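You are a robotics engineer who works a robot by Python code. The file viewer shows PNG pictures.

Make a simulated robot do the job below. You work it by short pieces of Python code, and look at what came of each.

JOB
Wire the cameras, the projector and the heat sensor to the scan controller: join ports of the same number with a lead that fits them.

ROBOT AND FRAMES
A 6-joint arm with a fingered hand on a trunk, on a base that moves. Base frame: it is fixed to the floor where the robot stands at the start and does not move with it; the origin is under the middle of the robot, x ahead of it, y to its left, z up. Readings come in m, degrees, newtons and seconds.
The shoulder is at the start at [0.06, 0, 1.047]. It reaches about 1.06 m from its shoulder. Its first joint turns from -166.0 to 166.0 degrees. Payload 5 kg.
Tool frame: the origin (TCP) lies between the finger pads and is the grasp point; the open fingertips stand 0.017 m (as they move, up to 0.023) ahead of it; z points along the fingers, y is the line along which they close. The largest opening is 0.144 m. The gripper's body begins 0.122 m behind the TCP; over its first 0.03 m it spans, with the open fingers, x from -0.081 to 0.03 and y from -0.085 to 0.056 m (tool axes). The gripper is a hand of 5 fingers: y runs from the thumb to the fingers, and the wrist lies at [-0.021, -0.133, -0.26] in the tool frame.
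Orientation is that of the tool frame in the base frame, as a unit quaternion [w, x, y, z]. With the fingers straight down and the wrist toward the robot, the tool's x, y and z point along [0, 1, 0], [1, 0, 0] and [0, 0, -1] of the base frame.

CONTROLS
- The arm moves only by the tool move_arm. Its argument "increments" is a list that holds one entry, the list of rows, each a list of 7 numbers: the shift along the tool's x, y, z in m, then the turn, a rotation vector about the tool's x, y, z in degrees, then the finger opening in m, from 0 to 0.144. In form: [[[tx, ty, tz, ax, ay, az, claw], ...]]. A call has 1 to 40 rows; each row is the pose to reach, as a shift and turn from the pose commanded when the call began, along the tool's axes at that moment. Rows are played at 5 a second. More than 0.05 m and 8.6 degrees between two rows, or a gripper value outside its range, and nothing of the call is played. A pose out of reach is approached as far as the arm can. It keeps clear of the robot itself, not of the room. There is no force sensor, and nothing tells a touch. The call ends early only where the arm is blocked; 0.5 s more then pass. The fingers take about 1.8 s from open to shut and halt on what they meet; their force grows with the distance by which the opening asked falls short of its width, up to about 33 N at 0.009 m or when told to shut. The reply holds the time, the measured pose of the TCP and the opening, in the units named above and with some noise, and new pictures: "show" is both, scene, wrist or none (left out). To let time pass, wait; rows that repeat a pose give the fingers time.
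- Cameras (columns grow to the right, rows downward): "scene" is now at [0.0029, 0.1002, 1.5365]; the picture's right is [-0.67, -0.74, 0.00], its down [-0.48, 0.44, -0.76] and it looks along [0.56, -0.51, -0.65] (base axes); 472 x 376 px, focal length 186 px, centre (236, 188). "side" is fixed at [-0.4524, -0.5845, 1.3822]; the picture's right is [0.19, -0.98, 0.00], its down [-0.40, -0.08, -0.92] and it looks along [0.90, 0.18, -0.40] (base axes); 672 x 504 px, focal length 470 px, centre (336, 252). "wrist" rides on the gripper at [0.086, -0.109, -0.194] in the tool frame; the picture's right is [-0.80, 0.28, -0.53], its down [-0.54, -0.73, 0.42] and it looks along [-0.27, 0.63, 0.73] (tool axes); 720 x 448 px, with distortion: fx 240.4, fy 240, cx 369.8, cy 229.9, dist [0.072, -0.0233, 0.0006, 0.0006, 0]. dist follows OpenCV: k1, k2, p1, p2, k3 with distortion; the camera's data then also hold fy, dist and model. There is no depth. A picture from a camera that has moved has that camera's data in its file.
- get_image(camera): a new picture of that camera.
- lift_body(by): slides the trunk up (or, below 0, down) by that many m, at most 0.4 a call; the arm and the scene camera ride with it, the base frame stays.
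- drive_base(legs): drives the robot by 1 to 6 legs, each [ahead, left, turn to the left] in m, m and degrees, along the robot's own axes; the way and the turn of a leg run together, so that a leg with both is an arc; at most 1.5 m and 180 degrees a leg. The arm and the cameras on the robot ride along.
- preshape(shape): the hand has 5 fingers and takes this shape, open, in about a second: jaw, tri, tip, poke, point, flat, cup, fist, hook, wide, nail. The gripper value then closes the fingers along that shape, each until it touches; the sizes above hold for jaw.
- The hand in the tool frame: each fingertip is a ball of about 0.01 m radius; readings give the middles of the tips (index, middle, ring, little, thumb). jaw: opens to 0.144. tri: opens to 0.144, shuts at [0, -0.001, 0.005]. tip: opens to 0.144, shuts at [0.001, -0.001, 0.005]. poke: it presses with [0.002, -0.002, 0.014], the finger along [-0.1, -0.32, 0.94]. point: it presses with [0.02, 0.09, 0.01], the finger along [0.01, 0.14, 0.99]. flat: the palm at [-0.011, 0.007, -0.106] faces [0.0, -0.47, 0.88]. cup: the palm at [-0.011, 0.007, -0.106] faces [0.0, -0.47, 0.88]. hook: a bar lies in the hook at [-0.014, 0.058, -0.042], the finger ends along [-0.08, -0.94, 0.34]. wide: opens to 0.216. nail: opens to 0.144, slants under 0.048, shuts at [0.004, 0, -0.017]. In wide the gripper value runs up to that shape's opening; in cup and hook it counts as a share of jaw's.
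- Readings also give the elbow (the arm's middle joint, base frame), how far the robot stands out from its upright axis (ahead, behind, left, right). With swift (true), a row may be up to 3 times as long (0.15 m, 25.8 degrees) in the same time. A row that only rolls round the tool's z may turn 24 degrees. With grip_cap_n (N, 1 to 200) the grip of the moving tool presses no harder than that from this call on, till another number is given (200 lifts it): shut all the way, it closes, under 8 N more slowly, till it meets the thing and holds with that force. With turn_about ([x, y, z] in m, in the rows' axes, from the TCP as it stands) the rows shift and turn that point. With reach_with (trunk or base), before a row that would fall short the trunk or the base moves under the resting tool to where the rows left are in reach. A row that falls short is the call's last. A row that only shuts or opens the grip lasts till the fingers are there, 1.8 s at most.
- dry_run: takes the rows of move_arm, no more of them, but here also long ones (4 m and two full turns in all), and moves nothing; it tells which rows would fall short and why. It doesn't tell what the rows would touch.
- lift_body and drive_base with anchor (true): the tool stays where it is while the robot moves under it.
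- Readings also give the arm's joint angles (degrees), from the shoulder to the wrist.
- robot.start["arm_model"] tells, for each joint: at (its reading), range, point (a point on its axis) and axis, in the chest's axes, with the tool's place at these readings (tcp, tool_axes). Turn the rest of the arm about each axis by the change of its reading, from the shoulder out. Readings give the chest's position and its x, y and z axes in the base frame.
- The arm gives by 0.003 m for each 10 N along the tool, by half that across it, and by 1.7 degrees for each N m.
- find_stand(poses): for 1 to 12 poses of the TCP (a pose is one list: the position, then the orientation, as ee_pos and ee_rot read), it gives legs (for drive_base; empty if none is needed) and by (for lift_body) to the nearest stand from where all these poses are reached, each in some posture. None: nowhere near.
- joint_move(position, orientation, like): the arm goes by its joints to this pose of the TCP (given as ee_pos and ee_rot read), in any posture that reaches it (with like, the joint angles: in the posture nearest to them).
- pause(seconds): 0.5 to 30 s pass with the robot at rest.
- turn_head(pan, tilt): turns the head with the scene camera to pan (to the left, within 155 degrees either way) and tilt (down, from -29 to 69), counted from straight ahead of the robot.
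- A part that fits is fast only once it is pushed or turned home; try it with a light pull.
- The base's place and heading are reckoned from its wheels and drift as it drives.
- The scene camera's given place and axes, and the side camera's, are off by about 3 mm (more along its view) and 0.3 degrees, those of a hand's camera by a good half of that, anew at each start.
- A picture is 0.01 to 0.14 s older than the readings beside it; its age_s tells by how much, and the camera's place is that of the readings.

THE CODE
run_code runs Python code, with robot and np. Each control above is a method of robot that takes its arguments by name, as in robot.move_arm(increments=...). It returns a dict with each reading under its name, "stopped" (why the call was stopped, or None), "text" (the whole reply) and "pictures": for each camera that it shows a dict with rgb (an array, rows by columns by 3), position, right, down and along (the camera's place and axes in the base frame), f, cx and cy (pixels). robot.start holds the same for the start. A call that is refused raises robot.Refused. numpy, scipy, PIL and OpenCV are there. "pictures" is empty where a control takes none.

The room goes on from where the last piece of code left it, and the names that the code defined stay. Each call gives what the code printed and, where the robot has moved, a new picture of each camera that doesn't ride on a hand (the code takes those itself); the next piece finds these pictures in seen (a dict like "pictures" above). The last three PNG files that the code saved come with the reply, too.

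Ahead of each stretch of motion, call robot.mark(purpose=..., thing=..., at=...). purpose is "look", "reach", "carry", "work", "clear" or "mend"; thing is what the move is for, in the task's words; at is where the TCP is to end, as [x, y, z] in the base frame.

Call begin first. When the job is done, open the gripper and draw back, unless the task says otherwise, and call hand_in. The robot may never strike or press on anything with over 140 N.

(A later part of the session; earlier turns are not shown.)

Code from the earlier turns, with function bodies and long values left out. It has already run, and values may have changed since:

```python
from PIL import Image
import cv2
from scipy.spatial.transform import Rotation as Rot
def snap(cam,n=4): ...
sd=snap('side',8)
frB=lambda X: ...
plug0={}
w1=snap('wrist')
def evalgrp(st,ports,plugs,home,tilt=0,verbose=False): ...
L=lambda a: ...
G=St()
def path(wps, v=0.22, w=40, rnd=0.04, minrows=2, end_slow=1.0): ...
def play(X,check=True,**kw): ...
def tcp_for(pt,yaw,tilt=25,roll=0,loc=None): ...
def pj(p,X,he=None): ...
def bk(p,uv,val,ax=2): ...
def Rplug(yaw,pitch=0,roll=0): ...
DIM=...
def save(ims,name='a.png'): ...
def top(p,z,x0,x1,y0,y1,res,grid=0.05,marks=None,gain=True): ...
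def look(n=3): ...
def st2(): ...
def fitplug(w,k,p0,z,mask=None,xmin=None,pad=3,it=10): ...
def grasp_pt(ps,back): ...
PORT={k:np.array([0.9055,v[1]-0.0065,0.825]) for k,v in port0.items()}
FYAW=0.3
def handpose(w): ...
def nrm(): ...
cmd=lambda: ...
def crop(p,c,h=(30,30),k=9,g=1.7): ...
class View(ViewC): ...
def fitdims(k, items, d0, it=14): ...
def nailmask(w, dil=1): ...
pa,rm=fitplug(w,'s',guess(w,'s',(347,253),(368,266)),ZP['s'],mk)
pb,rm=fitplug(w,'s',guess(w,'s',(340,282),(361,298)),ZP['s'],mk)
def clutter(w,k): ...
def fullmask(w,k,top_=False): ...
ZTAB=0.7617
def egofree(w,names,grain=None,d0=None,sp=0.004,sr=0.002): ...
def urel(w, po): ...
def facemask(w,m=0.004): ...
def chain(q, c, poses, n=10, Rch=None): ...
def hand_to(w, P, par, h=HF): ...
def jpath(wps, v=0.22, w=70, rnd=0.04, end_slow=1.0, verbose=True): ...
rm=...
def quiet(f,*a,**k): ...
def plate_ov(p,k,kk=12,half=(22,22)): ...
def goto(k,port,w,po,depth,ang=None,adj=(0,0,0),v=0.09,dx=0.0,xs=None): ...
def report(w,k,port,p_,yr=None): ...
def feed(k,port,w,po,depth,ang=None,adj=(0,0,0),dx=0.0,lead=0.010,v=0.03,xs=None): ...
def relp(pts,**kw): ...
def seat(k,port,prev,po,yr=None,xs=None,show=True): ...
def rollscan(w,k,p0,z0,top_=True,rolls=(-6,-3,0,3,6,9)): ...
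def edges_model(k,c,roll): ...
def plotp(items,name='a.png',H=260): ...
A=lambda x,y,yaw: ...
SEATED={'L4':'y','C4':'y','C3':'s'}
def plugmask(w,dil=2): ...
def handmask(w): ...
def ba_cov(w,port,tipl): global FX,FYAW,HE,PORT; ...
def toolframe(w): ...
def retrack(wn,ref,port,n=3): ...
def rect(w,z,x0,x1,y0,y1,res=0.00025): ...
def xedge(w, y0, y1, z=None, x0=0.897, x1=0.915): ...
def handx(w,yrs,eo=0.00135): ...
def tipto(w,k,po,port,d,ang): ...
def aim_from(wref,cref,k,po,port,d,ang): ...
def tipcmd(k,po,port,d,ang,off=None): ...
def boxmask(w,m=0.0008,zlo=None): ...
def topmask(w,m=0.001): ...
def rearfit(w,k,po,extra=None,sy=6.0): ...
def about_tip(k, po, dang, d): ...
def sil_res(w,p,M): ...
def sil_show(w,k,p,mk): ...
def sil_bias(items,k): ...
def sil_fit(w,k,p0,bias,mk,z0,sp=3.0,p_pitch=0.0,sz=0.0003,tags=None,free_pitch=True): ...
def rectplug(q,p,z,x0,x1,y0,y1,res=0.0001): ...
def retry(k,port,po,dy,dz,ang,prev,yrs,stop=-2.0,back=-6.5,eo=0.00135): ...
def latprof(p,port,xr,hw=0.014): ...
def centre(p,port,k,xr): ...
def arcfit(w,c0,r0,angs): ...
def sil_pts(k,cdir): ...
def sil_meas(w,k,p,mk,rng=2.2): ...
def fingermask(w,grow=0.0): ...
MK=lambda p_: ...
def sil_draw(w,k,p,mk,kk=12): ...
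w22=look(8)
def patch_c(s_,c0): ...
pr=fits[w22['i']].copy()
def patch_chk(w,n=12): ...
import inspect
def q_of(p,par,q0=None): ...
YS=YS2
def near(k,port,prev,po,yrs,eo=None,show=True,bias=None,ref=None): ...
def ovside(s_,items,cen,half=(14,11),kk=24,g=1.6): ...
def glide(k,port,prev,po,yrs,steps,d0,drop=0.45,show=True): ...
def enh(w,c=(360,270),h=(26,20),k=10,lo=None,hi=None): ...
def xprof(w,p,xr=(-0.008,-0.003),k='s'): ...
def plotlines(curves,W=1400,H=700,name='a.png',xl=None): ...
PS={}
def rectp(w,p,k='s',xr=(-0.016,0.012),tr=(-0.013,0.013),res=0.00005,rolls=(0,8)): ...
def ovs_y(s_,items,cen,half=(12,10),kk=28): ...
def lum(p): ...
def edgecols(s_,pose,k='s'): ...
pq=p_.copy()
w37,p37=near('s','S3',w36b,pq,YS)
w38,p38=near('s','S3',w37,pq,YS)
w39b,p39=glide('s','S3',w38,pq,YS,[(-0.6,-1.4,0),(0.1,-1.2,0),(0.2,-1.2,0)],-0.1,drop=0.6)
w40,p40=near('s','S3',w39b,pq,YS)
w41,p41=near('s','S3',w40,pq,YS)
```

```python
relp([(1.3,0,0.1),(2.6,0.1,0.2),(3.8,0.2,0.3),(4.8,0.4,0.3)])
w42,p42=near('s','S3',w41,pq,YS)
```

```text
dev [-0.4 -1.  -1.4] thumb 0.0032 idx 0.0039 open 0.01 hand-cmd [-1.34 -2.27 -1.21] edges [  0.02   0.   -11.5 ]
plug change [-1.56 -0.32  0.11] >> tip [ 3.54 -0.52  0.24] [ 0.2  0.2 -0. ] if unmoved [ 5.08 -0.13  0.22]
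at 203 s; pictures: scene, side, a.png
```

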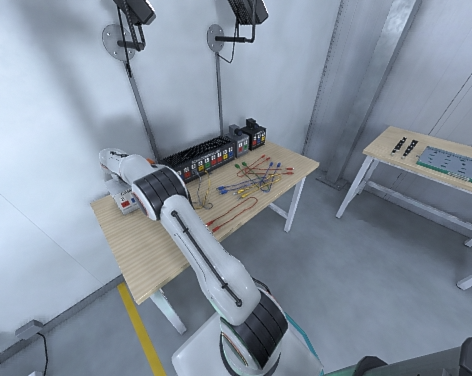

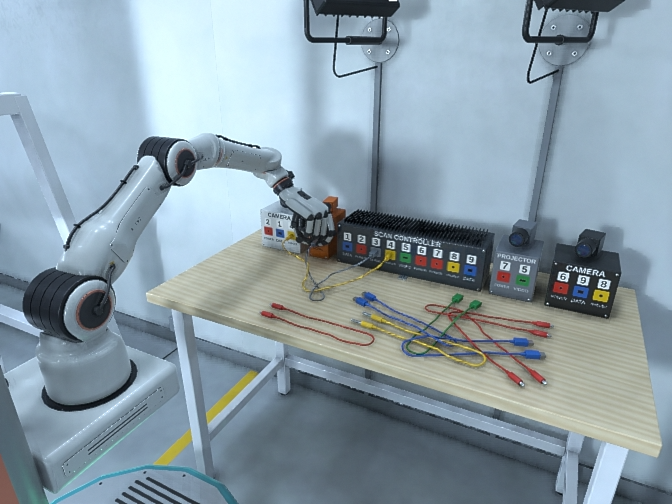

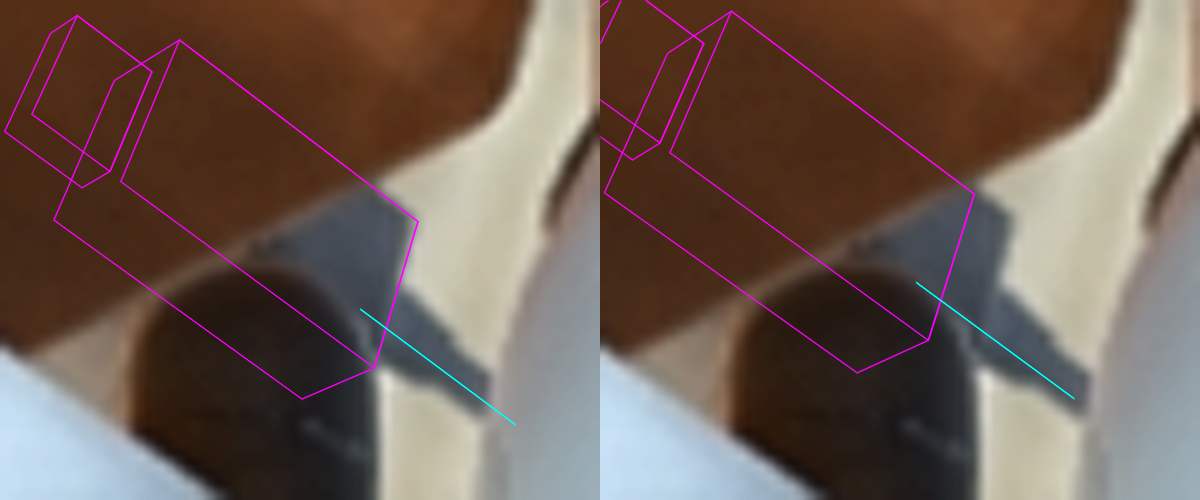

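```python
relp([(1.0,0.2,0.2),(2.0,0.4,0.4),(3.0,0.6,0.6),(3.4,0.7,0.7)],grip_cap_n=18)
YS=((0.065,0.075),(-0.018,-0.009),(0.056,0.065));EO=np.array([0.00135,0.00105,0.00135])
w43,p43=near('s','S3',w42,pq,YS)
```

```text
dev [-1.1 -1.2 -1.4] thumb 0.0032 idx 0.0039 open 0.0098 hand-cmd [-1.31 -2.99 -0.69] edges [ 0.   -0.38  0.01]
plug change [-2.22  0.89  2.85] >> tip [6.23 1.09 1.31] [ 2.9 -0.   0.1] if unmoved [ 8.51 -0.11  1.41]
at 204 s; pictures: scene, side, a.png
```

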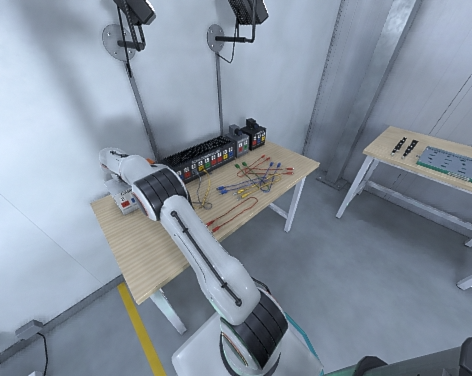

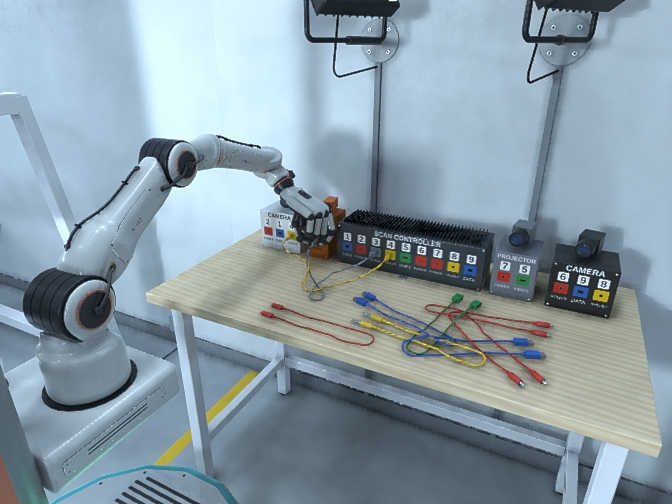

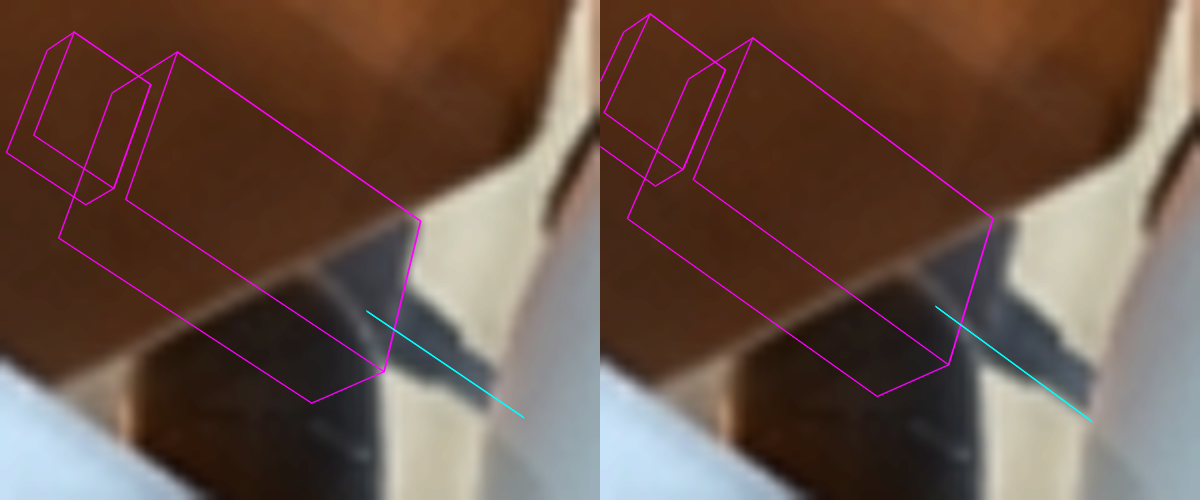

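```python
relp([(1.2,0.3,0),(2.4,0.6,0),(3.6,0.9,0),(4.2,1.0,0)])
YS=((0.065,0.075),(0.075,0.085),(0.056,0.065));EO=np.array([0.00135,0.00135,0.00135])
w44,p44=near('s','S3',w43,pq,YS)
```

```text
dev [-3.1 -2.  -1. ] thumb 0.0016 idx 0.0039 open 0.0095 hand-cmd [-2.85 -3.06 -0.45] edges [ 0.   -9.45  0.38]
plug change [-2.55  0.12  1.9 ] >> tip [8.54 0.85 1.83] [1.6 0.4 0.3] if unmoved [11.1   0.56  1.88]
at 205 s; pictures: scene, side, a.png
```

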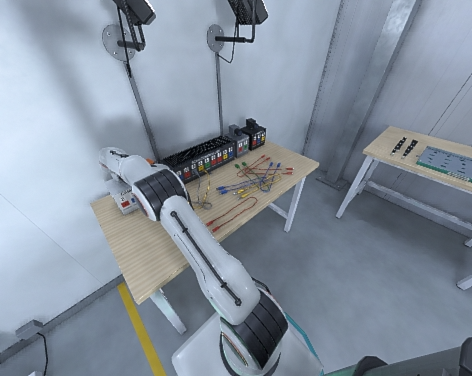

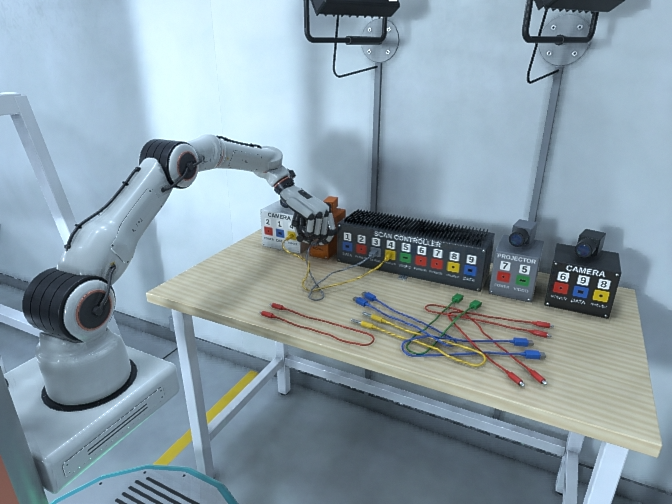

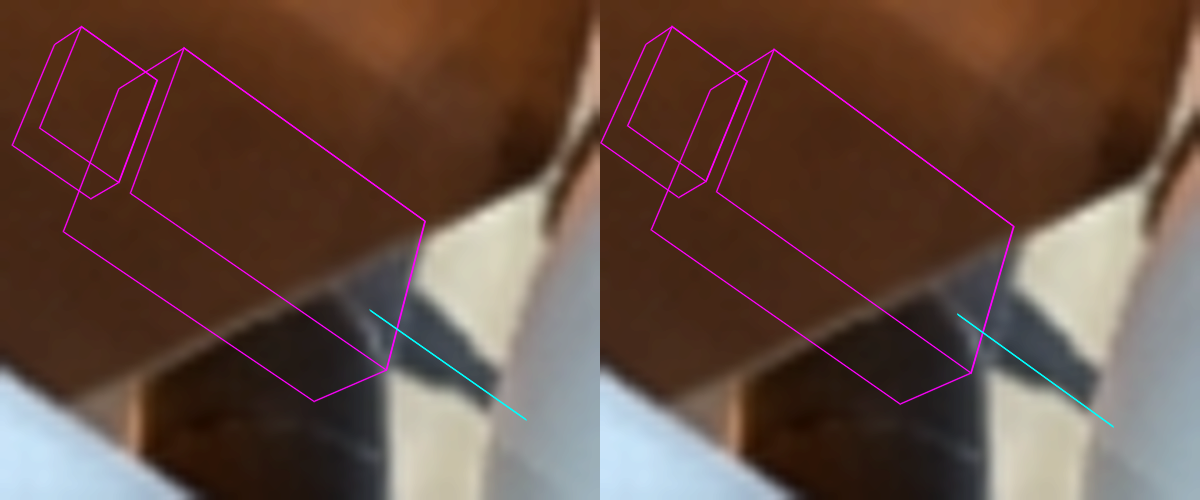

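```python
relp([(0.8,0.2,-0.1),(1.6,0.4,-0.2),(1.6,0.4,-0.2)])
YS=((0.065,0.075),(0.047,0.056),(0.056,0.065))
w45,p45=near('s','S3',w44,pq,YS)
a1=Image.open('a.png').copy()
relp([(-2,-0.6,0),(-4.5,-1.4,0),(-6.5,-1.8,0)])
relp([(-1.5,0,0),(-3,0,0),(-4.5,0,0)],grip_cap_n=3)
w46,p46=near('s','S3',w45,pq,YS);a1.save('b.png')
```

```text
dev [-1.8 -1.9 -0.1] thumb 0.0002 idx 0.0039 open 0.0095 hand-cmd [-3.21 -3.5  -0.73] edges [ 0.   -0.45  0.28]
plug change [-4.55 -0.71  1.42] >> tip [ 7.74 -0.28  1.57] [1.  0.7 0.4] if unmoved [12.27  0.42  1.59]
dev [ 2.6 -1.5 -1.5] thumb 0.0037 idx 0.0035 open 0.0105 hand-cmd [ 3.04 -1.81  0.06] edges [ 0.   -0.74  0.  ]
plug change [ 0.48  0.24 -0.54] >> tip [8.24 0.78 1.72] [-0.5 -0.2 -0.1] if unmoved [7.77 0.6  1.74]
at 208 s; pictures: scene, side, a.png, b.png
```

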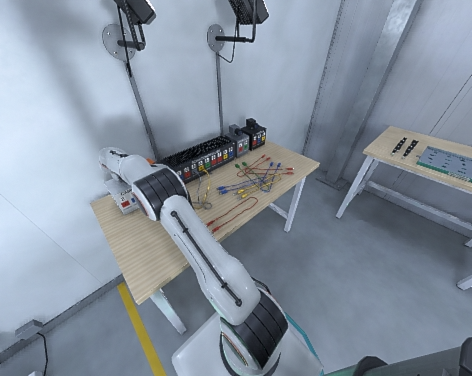

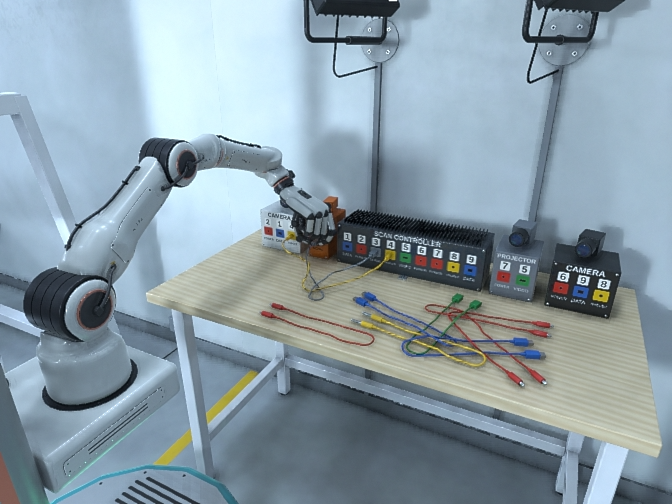

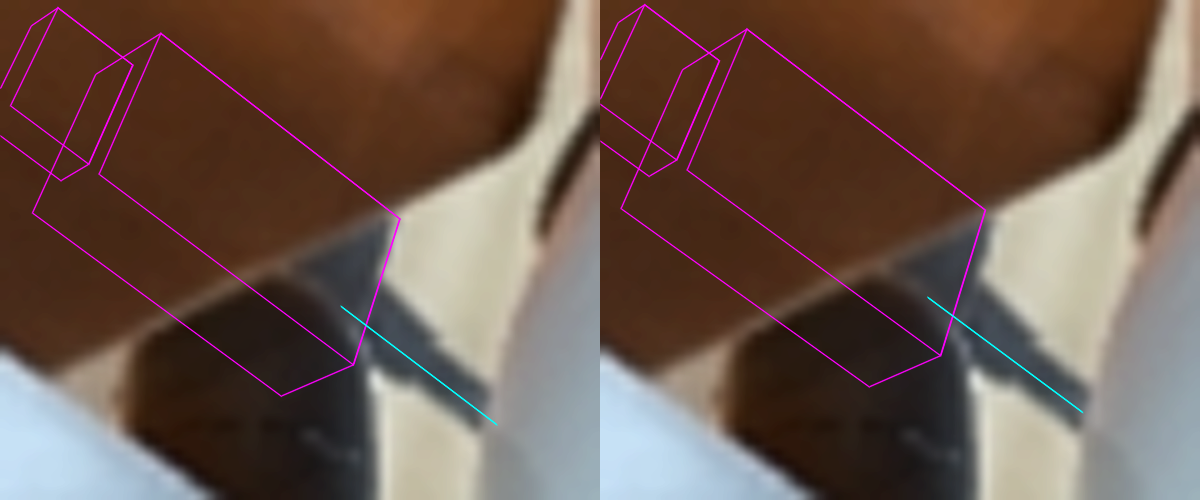

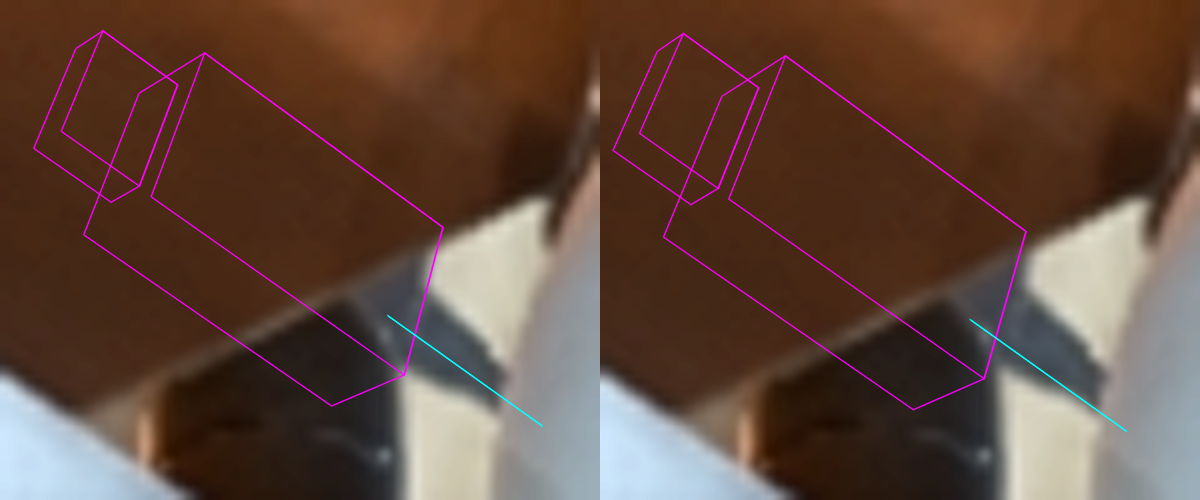

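```python
s2=snap('side',24);s2['corr']=sd['corr'].copy();fl=np.r_[PORT['S3'],FYAW,0,0]
edgecols(s2,fl);save(ovs_y(s2,[('s',fl)],pj(s2,fl[:3]-[0.03,0,0])),'a.png')
patch_chk(w46,16)
o,R=handpose(w46);print('seated axis in hand',(R.T@(PORT['S3']-0.0195*nrm()-o)*1000).round(2),Rot.from_matrix(R.T@Rplug(FYAW)).as_euler('ZYX',degrees=True))
BS0=sil_bias([(w22,pr,MK(w22))],'s')
for i in (39,40,42,43,45,58):
    w=G.pics[i];p0=PS[58] if i>40 else PS[39]
    for it in range(2): p0=quiet(sil_fit,w,'s',p0,BS0,MK(w) if i!=39 else nailmask(w,1)|clutter(w,'s'),0.0129,sp=6,p_pitch=0)
    print(i,(p0[:3]*1000).round(2),p0[3:5].round(1),'tip z',round((p0[2]+0.0088*np.sin(np.radians(p0[4])))*1000,2),'urel',round(urel(w,p0)[0]*1000,2))
for i in (59,60,61,62,63,64):
    w=G.pics[i];o,R=handpose(w);print(i,'port in hand',(R.T@(PORT['C3']-o)*1000).round(2))
for w in (w37,w38,w39b,w40,w41,w42,w43,w44,w46):
    o,R=handpose(w);print(w['i'],'port in hand',(R.T@(PORT['S3']-o)*1000).round(2))
```

```text
rear-left-top, front-left-top, rear-right-top, rear-left-bottom [[310.58, 241.45], [315.23, 238.18], [315.25, 242.37], [310.65, 244.59]]
     307 308 309 310 311 312 313 314 315 316 317 318 319
235:  49  43  44  47  49  29  26  26  30  43  46  35  27
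236:  68  79  62  54  36  33  31  31  35  32  31  33  37
237:  35  36  40  40  33  39  37  35  35  36  37  40  38
238:  47  36  39  31  35  35  35  33  37  42  45  40  26
239:  35  32  34  28  29  32  36  38  60  60  63  34  26
240:  60  42  32  24  18  24  50  57  57  58  59  34  33
241:  40  44  36  26  34  58  54  57  57  50  37  29  27
242:  70  40  32  31  67  75  70  65  57  42  30  34  46
243:  90  45  35  30  61  61  75  54  59  38  37  65 114
244:  54  44  46  40  42  62  63  53  62  45  58  53 118
245:  49  48  60  68  43  62  55  55  63  51  43  32  58
246:  48  47  54  69  70  62  54  62  63  60  58  60  59
247:  49  56  44  64  64  56  39  51  50  46  54  60  65
patch [0.01 0.41] 60
seated axis in hand [ 5.52  1.98 13.06] [-2.7739 -4.0343  4.5056]
39 [22.56  3.64 13.03] [5.  0.4] tip z 13.1 urel 9.92
40 [22.59  3.4  12.89] [ 4.3 -0. ] tip z 12.89 urel 10.24
42 [21.54  1.17 13.2 ] [-3.4  1. ] tip z 13.36 urel 10.54
43 [21.61  1.09 13.14] [-3.7  0.8] tip z 13.25 urel 10.66
45 [21.45  1.24 13.06] [-3.3  0.5] tip z 13.14 urel 10.54
58 [20.16  1.86 12.63] [-0.6 -1. ] tip z 12.48 urel 10.25
59 port in hand [33.34  1.61 11.94]
60 port in hand [31.57  1.16 12.28]
61 port in hand [33.01  1.47 12.34]
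62 port in hand [33.66  2.24 12.73]
63 port in hand [29.28  2.03 13.18]
64 port in hand [25.38  2.05 13.11]
131 port in hand [35.34  1.29 17.48]
132 port in hand [31.21  1.86 16.32]
135 port in hand [31.07  4.32 16.57]
136 port in hand [29.42  4.97 16.75]
137 port in hand [30.64  1.57 16.65]
138 port in hand [27.55  1.51 16.23]
139 port in hand [24.21  1.76 14.82]
140 port in hand [21.61  1.19 14.21]
142 port in hand [24.95  1.04 14.44]
at 208 s; pictures: a.png
```

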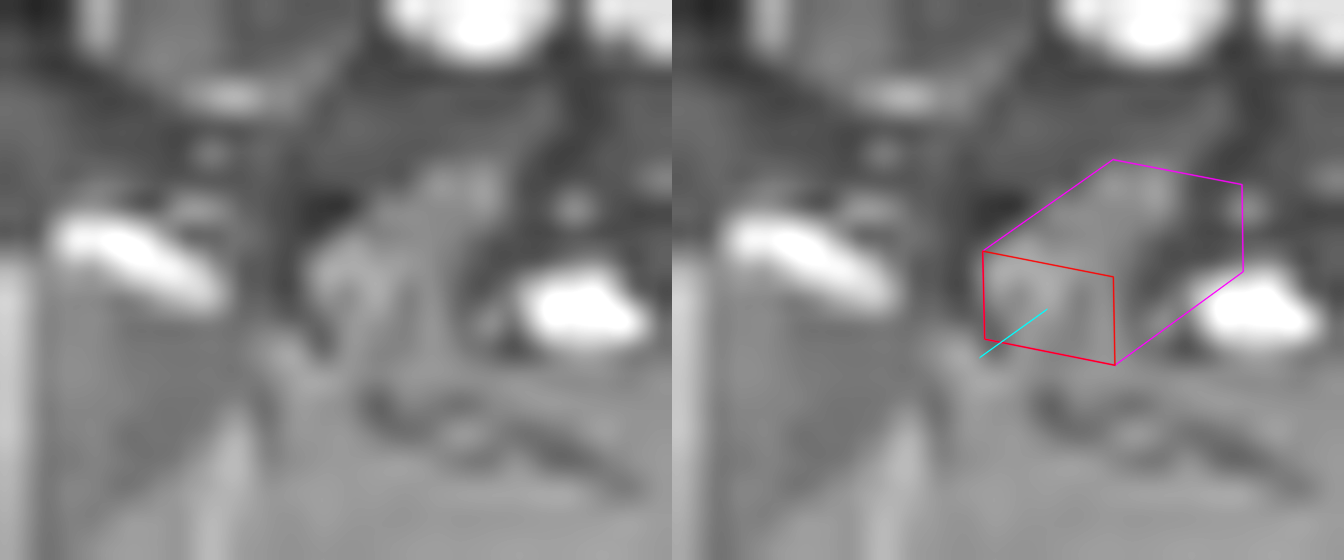

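```python
SEATED['S3']='s' if not isinstance(list(SEATED.values())[0],np.ndarray) else np.r_[PORT['S3'],FYAW,0,0]
print(SEATED)
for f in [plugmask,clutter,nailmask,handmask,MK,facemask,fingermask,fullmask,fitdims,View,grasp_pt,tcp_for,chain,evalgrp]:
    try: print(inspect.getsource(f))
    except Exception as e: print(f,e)
print(plug0)
Image.fromarray(top(s2,ZTAB+0.004,0.48,0.92,-0.85,0.25,0.0007)).save('a.png')
```

```text
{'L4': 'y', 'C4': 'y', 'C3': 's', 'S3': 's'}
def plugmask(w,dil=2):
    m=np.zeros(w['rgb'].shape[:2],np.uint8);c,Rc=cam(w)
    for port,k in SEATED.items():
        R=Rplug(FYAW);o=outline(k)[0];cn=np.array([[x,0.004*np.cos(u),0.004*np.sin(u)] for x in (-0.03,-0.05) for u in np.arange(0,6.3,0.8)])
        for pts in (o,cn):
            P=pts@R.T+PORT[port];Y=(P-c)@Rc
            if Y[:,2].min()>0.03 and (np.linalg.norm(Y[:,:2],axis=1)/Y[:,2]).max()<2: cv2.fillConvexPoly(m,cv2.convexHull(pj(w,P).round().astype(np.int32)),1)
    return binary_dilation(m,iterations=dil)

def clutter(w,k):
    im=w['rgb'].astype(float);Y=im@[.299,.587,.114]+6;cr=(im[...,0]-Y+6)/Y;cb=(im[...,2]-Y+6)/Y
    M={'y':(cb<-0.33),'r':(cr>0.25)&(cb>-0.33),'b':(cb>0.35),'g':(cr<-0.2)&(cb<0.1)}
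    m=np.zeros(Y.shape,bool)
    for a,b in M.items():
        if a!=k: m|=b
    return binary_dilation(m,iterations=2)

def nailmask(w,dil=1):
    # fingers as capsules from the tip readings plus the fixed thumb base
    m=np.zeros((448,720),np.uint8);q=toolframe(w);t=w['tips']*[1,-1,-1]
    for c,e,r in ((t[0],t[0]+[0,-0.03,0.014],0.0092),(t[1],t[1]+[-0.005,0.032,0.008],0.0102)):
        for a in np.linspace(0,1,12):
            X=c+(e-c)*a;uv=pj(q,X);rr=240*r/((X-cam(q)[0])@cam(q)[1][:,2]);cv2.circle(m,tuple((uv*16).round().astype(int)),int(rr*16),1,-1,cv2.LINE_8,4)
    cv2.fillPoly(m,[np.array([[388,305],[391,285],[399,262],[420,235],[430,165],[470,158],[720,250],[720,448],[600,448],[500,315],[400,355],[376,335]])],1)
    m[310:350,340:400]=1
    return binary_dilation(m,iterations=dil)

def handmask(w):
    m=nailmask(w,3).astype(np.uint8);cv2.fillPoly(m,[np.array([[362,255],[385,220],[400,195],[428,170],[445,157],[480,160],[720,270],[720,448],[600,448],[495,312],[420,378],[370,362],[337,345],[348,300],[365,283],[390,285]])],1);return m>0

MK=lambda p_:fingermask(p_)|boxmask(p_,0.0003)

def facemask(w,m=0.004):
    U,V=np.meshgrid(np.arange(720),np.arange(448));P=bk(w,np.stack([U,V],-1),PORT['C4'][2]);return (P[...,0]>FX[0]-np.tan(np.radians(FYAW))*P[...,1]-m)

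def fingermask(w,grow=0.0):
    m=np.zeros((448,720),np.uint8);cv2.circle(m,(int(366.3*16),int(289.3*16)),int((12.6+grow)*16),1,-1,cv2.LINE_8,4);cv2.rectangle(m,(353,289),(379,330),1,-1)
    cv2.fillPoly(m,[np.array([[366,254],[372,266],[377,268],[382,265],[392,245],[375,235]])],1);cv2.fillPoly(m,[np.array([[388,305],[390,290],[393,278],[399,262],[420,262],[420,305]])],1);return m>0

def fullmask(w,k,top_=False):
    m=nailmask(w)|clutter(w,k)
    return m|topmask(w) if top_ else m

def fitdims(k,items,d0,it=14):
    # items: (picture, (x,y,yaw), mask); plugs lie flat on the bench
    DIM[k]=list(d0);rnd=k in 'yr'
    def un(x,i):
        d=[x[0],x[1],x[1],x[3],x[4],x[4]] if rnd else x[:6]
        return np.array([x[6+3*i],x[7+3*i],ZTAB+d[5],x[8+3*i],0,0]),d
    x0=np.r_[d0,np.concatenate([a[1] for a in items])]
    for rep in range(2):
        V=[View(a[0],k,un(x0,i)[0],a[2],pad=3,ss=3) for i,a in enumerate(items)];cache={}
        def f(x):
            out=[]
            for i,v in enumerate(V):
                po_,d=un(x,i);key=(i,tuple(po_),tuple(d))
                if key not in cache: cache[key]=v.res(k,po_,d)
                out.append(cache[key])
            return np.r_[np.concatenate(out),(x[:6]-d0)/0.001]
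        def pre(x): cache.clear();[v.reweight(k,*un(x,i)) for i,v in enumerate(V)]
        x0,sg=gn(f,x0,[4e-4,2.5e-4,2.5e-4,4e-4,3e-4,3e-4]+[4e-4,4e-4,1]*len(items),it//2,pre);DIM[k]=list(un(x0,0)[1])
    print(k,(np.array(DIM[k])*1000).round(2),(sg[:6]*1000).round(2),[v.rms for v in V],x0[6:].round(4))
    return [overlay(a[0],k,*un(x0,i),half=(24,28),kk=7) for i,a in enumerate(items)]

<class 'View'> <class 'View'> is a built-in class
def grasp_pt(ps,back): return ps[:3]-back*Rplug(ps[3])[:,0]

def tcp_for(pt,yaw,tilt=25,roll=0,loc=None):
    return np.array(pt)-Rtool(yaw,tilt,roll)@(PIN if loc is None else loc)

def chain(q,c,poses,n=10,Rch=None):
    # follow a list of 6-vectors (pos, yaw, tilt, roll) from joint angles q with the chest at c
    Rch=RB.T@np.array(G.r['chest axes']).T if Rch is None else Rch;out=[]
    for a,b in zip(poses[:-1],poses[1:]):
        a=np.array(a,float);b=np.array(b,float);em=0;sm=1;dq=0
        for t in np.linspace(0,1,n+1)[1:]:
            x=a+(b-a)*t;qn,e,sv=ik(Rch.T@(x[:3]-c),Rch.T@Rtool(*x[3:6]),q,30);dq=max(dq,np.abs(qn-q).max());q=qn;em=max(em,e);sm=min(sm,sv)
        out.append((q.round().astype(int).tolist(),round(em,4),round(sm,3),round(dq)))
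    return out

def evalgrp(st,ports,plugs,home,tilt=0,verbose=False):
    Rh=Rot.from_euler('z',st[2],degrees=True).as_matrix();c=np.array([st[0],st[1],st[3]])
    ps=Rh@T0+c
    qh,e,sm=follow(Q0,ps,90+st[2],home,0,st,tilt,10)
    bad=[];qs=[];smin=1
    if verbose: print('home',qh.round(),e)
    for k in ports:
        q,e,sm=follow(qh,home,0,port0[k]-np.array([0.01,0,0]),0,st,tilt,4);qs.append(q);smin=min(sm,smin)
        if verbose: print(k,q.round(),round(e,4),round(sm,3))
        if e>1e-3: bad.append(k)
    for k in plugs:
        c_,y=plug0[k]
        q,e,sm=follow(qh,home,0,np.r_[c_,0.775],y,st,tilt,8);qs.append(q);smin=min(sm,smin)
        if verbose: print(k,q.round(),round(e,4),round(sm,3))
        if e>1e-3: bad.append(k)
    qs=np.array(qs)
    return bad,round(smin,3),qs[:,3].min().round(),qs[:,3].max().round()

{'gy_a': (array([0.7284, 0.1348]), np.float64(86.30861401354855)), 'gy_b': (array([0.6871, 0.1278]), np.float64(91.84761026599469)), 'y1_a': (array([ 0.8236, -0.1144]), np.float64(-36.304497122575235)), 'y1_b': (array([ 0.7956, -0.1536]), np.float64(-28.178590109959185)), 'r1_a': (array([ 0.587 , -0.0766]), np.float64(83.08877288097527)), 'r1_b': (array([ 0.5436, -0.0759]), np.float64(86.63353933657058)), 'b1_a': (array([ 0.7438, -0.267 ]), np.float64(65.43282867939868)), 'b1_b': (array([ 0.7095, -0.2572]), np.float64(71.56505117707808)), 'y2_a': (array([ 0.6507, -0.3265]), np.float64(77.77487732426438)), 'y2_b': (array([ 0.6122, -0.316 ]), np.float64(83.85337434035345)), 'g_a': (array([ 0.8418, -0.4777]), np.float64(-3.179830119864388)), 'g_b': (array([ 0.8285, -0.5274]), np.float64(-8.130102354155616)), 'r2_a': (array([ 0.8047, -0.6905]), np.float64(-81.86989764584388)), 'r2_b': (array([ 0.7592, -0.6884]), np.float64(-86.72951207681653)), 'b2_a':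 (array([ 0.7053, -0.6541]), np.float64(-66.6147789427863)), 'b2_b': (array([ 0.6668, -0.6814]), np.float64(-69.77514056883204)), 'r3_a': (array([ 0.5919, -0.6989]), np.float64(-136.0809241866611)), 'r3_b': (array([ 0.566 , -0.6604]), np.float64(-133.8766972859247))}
at 208 s; pictures: a.png
```

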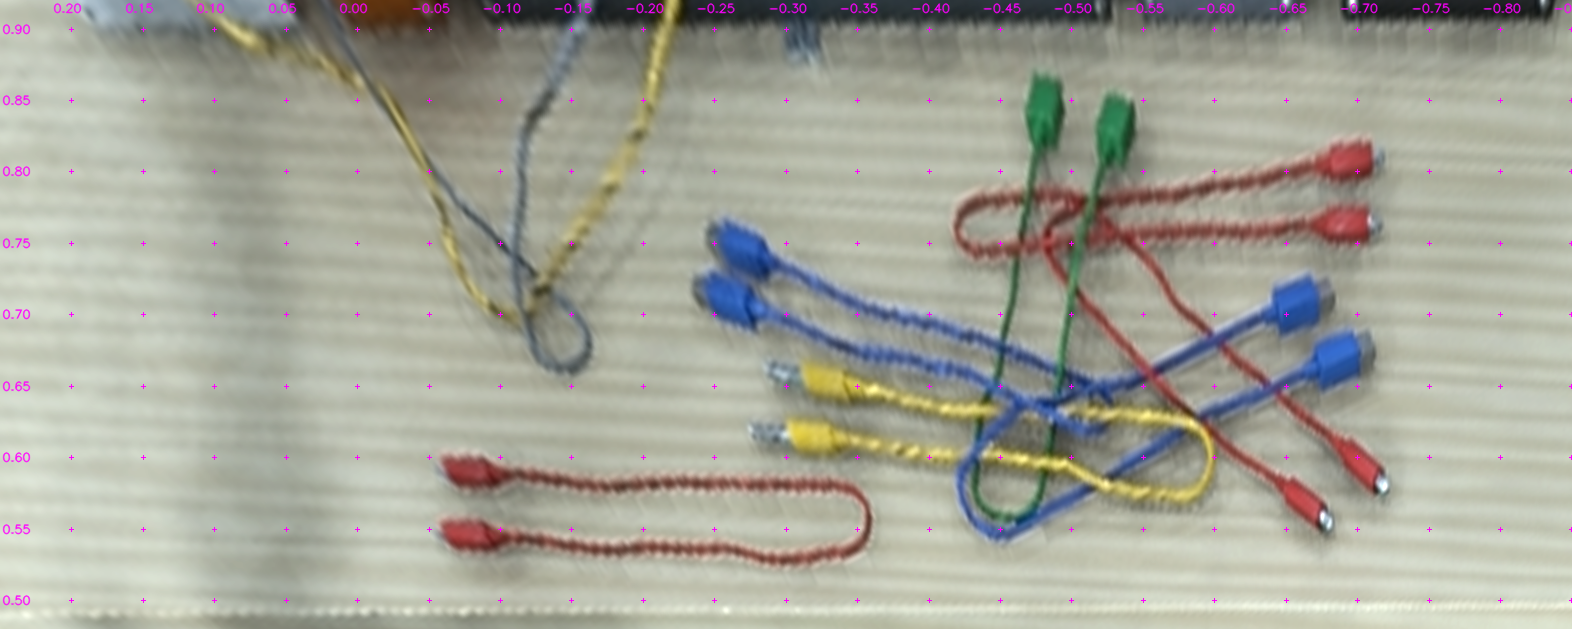

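```python
robot.mark(purpose='clear',thing='grey lead at port 3 of the heat sensor',at=L(frB(G.cp+[-0.01,0,0.03])))
c0=cmd();play([np.r_[c0[:3]+[0.001,0,0],c0[3:],0.021]],grip_cap_n=5)
ps=np.array([0.7095+0.015*np.cos(np.radians(71.5)),-0.2572+0.015*np.sin(np.radians(71.5)),ZTAB+0.007,71.5,0,0])
g=grasp_pt(ps,0.023);hov=np.r_[g[:2]-0.004*Rplug(71.5)[:2,0],0.806,71.5,0,0,0.030]
X=jpath([[*(c0[:3]+[-0.010,0,0.032]),*c0[3:],0.023],[0.76,-0.17,0.855,48,0,0,0.03],hov],v=0.2,rnd=[0.02,0.05])
robot.mark(purpose='reach',thing='blue lead for port 1',at=L(frB(hov[:3])))
play(X);wh=look(6);st2()
Image.fromarray(wh['rgb']).resize((1440,896),Image.LANCZOS).save('a.png')
```

```text
rows 22 max turn 7.0 tilt -7.0 1.0 roll -5.0 5.0 {'err': np.float64(0.0001), 'smin': np.float64(0.057), 'dq': array([3., 5., 0., 6., 6., 8., 8.]), 'q': array([ 39.,  20.,   0., 104.,  25.,  28., -54.]), 'lo': array([ -4.,  17.,   0.,  57., -72.,  28., -54.]), 'hi': array([ 39.,  50.,   0., 104.,  25.,  97.,  70.])}
t 213.2 tcp [ 0.7069 -0.2705  0.8049] [71.61 -0.02  0.08] dev mm [ 1.2 -1.9 -1.1] [ 0.11 -0.02  0.08] open 0.0294 tips [  3.3  25.2 -15.6   2.7 -26.  -18.3]
at 213 s; pictures: scene, side, a.png
```

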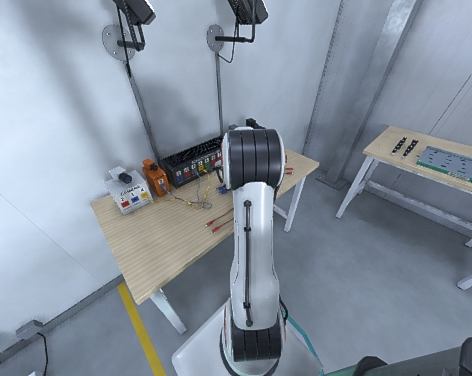

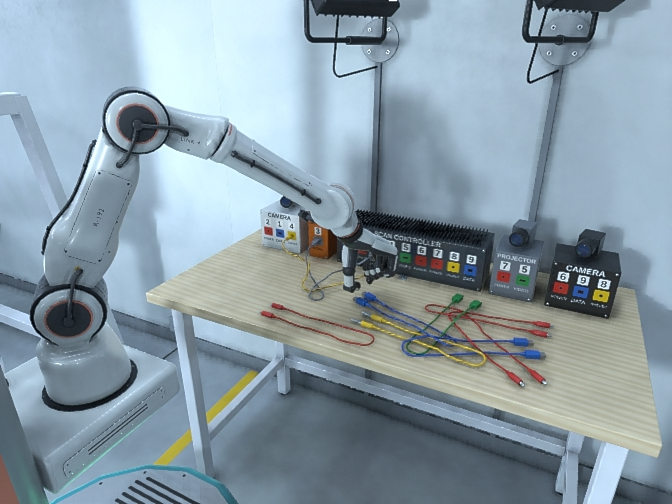

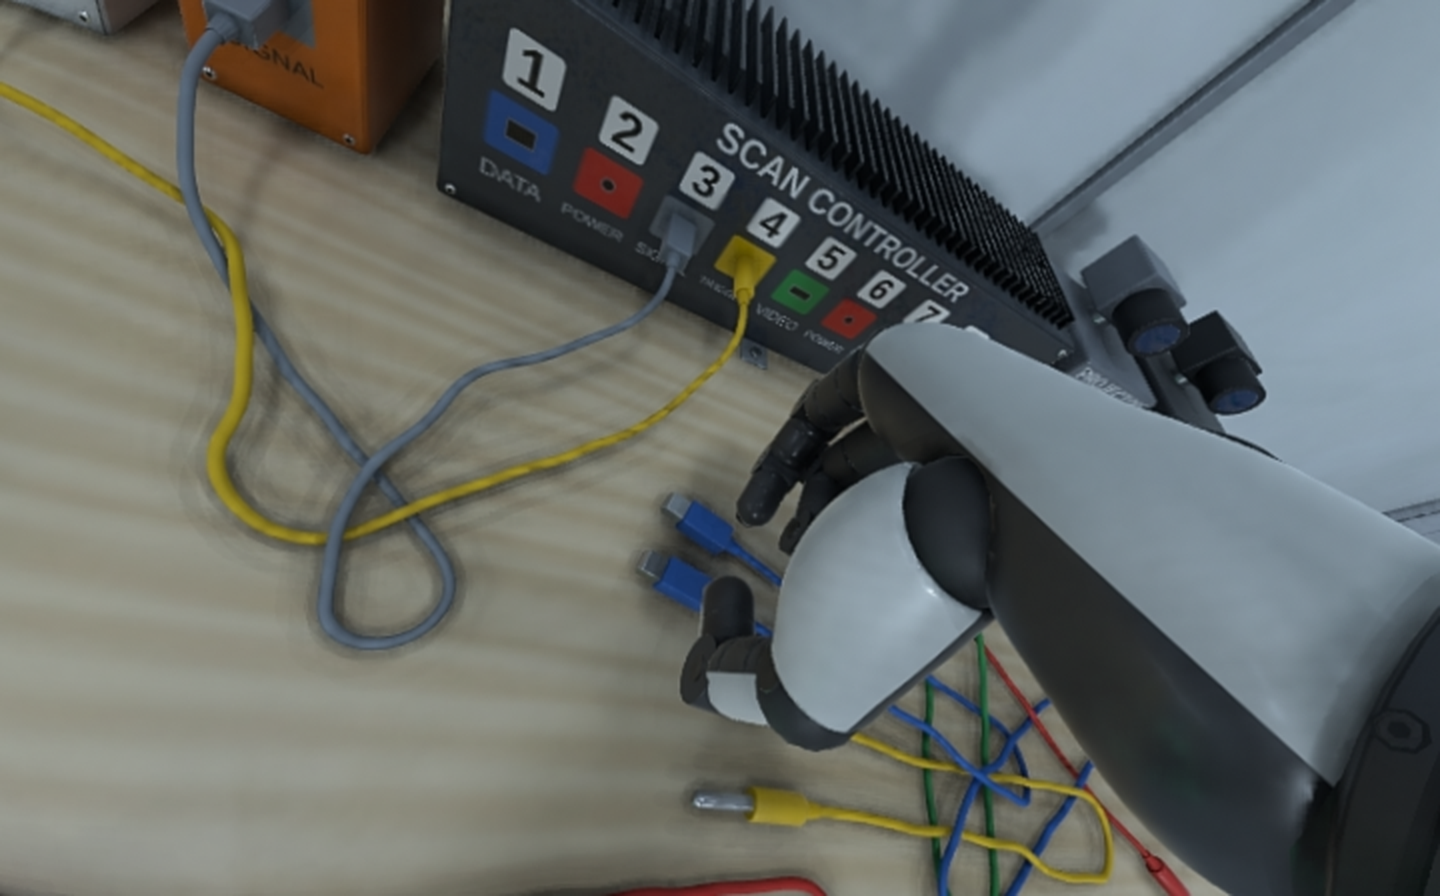

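```python
wh2=look(16)
ob=egofree(wh2,['C1','C2','C5','C6'])
save([crop(wh2,(260,66),(24,24),11,2.2),crop(wh2,(304,92),(24,24),11,2.2),crop(wh2,(412,153),(28,24),11,2.2)],'a.png')
save([crop(wh2,(350,275),(40,36),12,1.9)],'b.png')
print(DIM['b'])
```

```text
144 corr [2.01 1.92 0.37] [ 0.07 -0.01  0.02] sig [0.4595 0.5875 0.5719] res [-0.2 -0.3  0.3  0.4  0.2  0.1 -0.3 -0.2]
[0.012, 0.006, 0.0035, 0.03, 0.009, 0.007]
at 213 s; pictures: a.png, b.png
```

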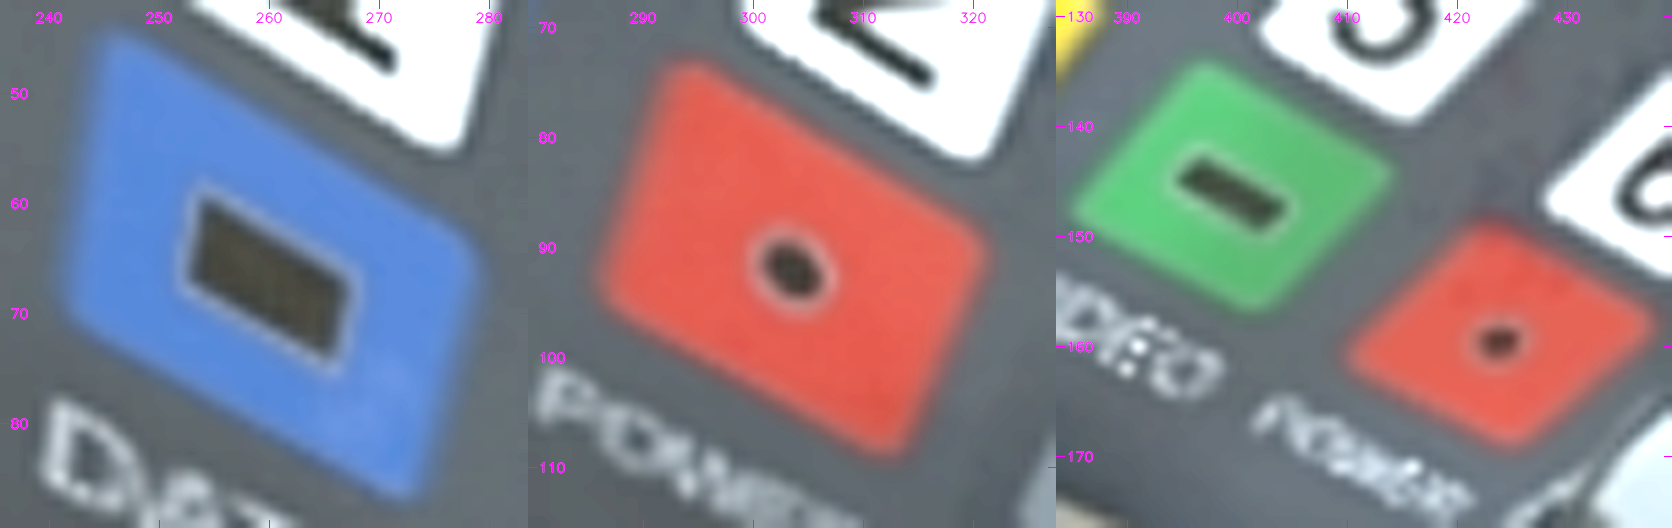

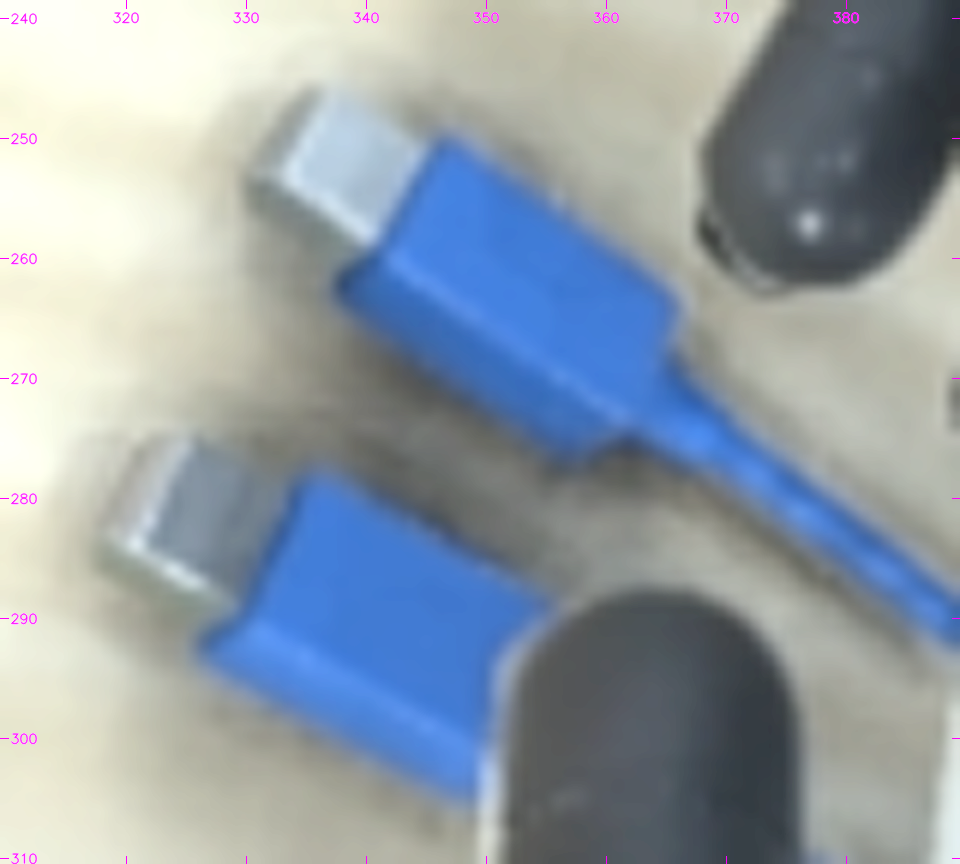

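```python
mk=nailmask(wh2,1)|clutter(wh2,'b')
def guess(w,uv_front,uv_rear,z):
    a=bk(w,np.array(uv_front,float),z);b=bk(w,np.array(uv_rear,float),z);return np.array([a[0],a[1],np.degrees(np.arctan2(a[1]-b[1],a[0]-b[0]))])
ga=guess(wh2,(343.5,254.8),(364,268.7),ZTAB+0.014);gb=guess(wh2,(333,284),(351,294),ZTAB+0.014);print(ga,gb)
ims=fitdims('b',[(wh2,ga,mk),(wh2,gb,mk)],np.array([0.012,0.0058,0.004,0.0297,0.0085,0.007]))
save([cv2.resize(i,None,fx=2,fy=2,interpolation=cv2.INTER_LINEAR) for i in ims],'a.png')
# size of the painted mouths
for port in ('C1','C2','C5'):
    P=PORT[port];ys=np.arange(0.012,-0.012,-0.00005);zs=np.arange(0.009,-0.009,-0.00005);X=P+np.stack([0*zs[:,None]*ys[None],0*zs[:,None]+ys[None],zs[:,None]+0*ys[None]],-1)@Rplug(FYAW).T
    uv=pj(wh2,X).astype(np.float32);Y=cv2.remap(lum(wh2).astype(np.float32),uv[...,0],uv[...,1],cv2.INTER_CUBIC);th=(np.percentile(Y,99)+Y[170:190,230:250].mean())/2
    r=Y[170:190].mean(0);c=Y[:,225:255].mean(1);print(port,'dark y',(ys[r<th][[0,-1]]*1000).round(2) if (r<th).any() else None,np.round(r[::12]),np.round(c[::12]))
```

```text
[ 0.7447 -0.2578 69.0185] [ 0.7099 -0.2488 72.4783]
b [11.03  6.47  2.41 28.71  7.7   5.83] [0.1  0.07 0.11 0.11 0.05 0.09] [(2.04, 5.24), (4.6, 5.23)] [ 0.7466 -0.2599 67.032   0.7109 -0.2499 72.4073]
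C1 dark y [ 6.35 -6.2 ] [52. 52. 52. 52. 52. 52. 51. 52. 55. 49. 34. 24. 23. 23. 24. 25. 25. 26. 25. 25. 25. 24. 24. 25. 25. 24. 25. 25. 25. 27. 37. 51. 58. 54. 53. 53. 53. 54. 55. 55.] [53. 53. 53. 52. 53. 56. 58. 54. 43. 32. 25. 24. 25. 25. 25. 25. 25. 25. 24. 23. 23. 30. 43. 55. 57. 55. 53. 52. 52. 52.]
C2 dark y [ 2.8 -2.7] [54. 54. 53. 54. 54. 54. 54. 53. 53. 53. 53. 53. 57. 62. 59. 47. 32. 22. 20. 21. 21. 20. 19. 24. 33. 50. 60. 60. 55. 53. 54. 54. 53. 54. 54. 54. 54. 55. 55. 55.] [55. 55. 55. 55. 54. 54. 55. 58. 61. 59. 52. 40. 28. 22. 21. 21. 21. 22. 26. 36. 50. 59. 61. 58. 55. 53. 52. 52. 53. 53.]
C5 dark y [ 7.2  -7.55] [69. 69. 69. 70. 71. 72. 70. 62. 50. 37. 27. 23. 23. 25. 25. 25. 24. 24. 25. 26. 26. 25. 25. 25. 26. 25. 24. 23. 23. 24. 28. 35. 44. 55. 64. 66. 65. 63. 62. 61.] [64. 64. 64. 65. 65. 65. 66. 67. 68. 65. 58. 46. 34. 28. 26. 26. 27. 30. 36. 46. 56. 65. 71. 71. 69. 68. 67. 66. 66. 66.]
at 213 s; pictures: a.png
```

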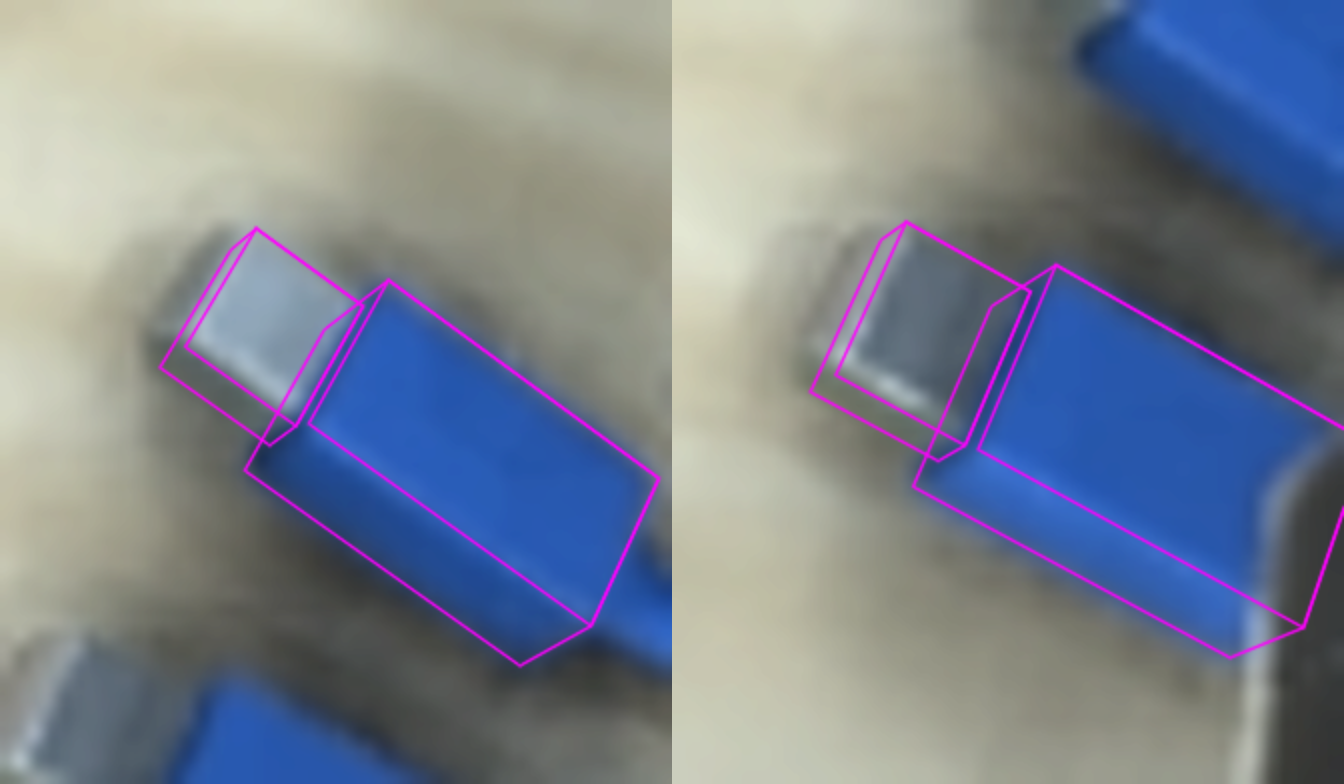

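```python
DIM['b']=[0.012,0.00585,0.004,0.0295,0.0080,0.0063]
pb,rm=fitplug(wh2,'b',np.r_[0.7109,-0.2499,0,72.4,0,0],ZTAB+0.0063,mk);pa,_=fitplug(wh2,'b',np.r_[0.7466,-0.2599,0,67,0,0],ZTAB+0.0063,mk);print(pb,pa,rm)
def rake2(w,ps,back,idx0,h0,rake,op0,op1,hz=0.7545,roll=-2.5,over=0.0008,v=0.09):
    # idx0: start distance of the index tip's centre from the plug's axis; the tips come down on a slant while the hand shifts left and the fingers close in
    g=grasp_pt(ps,back);left=Rplug(ps[3])[:,1];o=g+left*(op0/2+0.0105-idx0);o[2]=hz
    t=hand_to(w,o,[ps[3],0,roll],np.array([0.0042,0,0]));t[2]-=over
    X1=path([[*(t[:3]+[0,0,h0+0.016]),*t[3:],op0],[*(t[:3]+[0,0,h0+0.002]),*t[3:],op0]],v=v,rnd=0.01,end_slow=0.5)
    X2=[np.r_[t[:3]+left*rake*a+[0,0,h0*(1-a)],t[3:],op0+(op1-op0)*a] for a in (0.08,0.35,0.65,0.9,1.0)]
    return np.vstack([X1]+X2)
X=rake2(wh2,pb,0.024,0.0178,0.0085,0.012,0.030,0.021);print(X.round(4))
robot.mark(purpose='reach',thing='blue lead for port 1',at=L(frB(X[-1,:3])))
play(X);w1=look(6);st2()
save([crop(w1,(360,270),(50,42),10,1.9)],'a.png')
```

```text
Traceback (most recent call last):
  File "code231", line 2, in <module>
    pb,rm=fitplug(wh2,'b',np.r_[0.7109,-0.2499,0,72.4,0,0],ZTAB+0.0063,mk);pa,_=fitplug(wh2,'b',np.r_[0.7466,-0.2599,0,67,0,0],ZTAB+0.0063,mk);print(pb,pa,rm)
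          ~~~~~~~^^^^^^^^^^^^^^^^^^^^^^^^^^^^^^^^^^^^^^^^^^^^^^^^^^^^^^^^^
  File "code34", line 9, in fitplug
    x,sg=gn(lambda x:v.res(k,un(x)),np.array(p0)[[0,1,3]],[4e-4,4e-4,1],it,lambda x:v.reweight(k,un(x)))
         ~~^^^^^^^^^^^^^^^^^^^^^^^^^^^^^^^^^^^^^^^^^^^^^^^^^^^^^^^^^^^^^^^^^^^^^^^^^^^^^^^^^^^^^^^^^^^^^
  File "code20", line 99, in gn
    H=J.T@J;dx=-np.linalg.solve(H+1e-6*np.trace(H)/len(x)*np.eye(len(x)),J.T@r0);dx/=max(1,np.abs(dx).max()/5)
                ~~~~~~~~~~~~~~~^^^^^^^^^^^^^^^^^^^^^^^^^^^^^^^^^^^^^^^^^^^^^^^^^
numpy.linalg.LinAlgError: Singular matrix
at 213 s; pictures: none, as the robot has not moved
```

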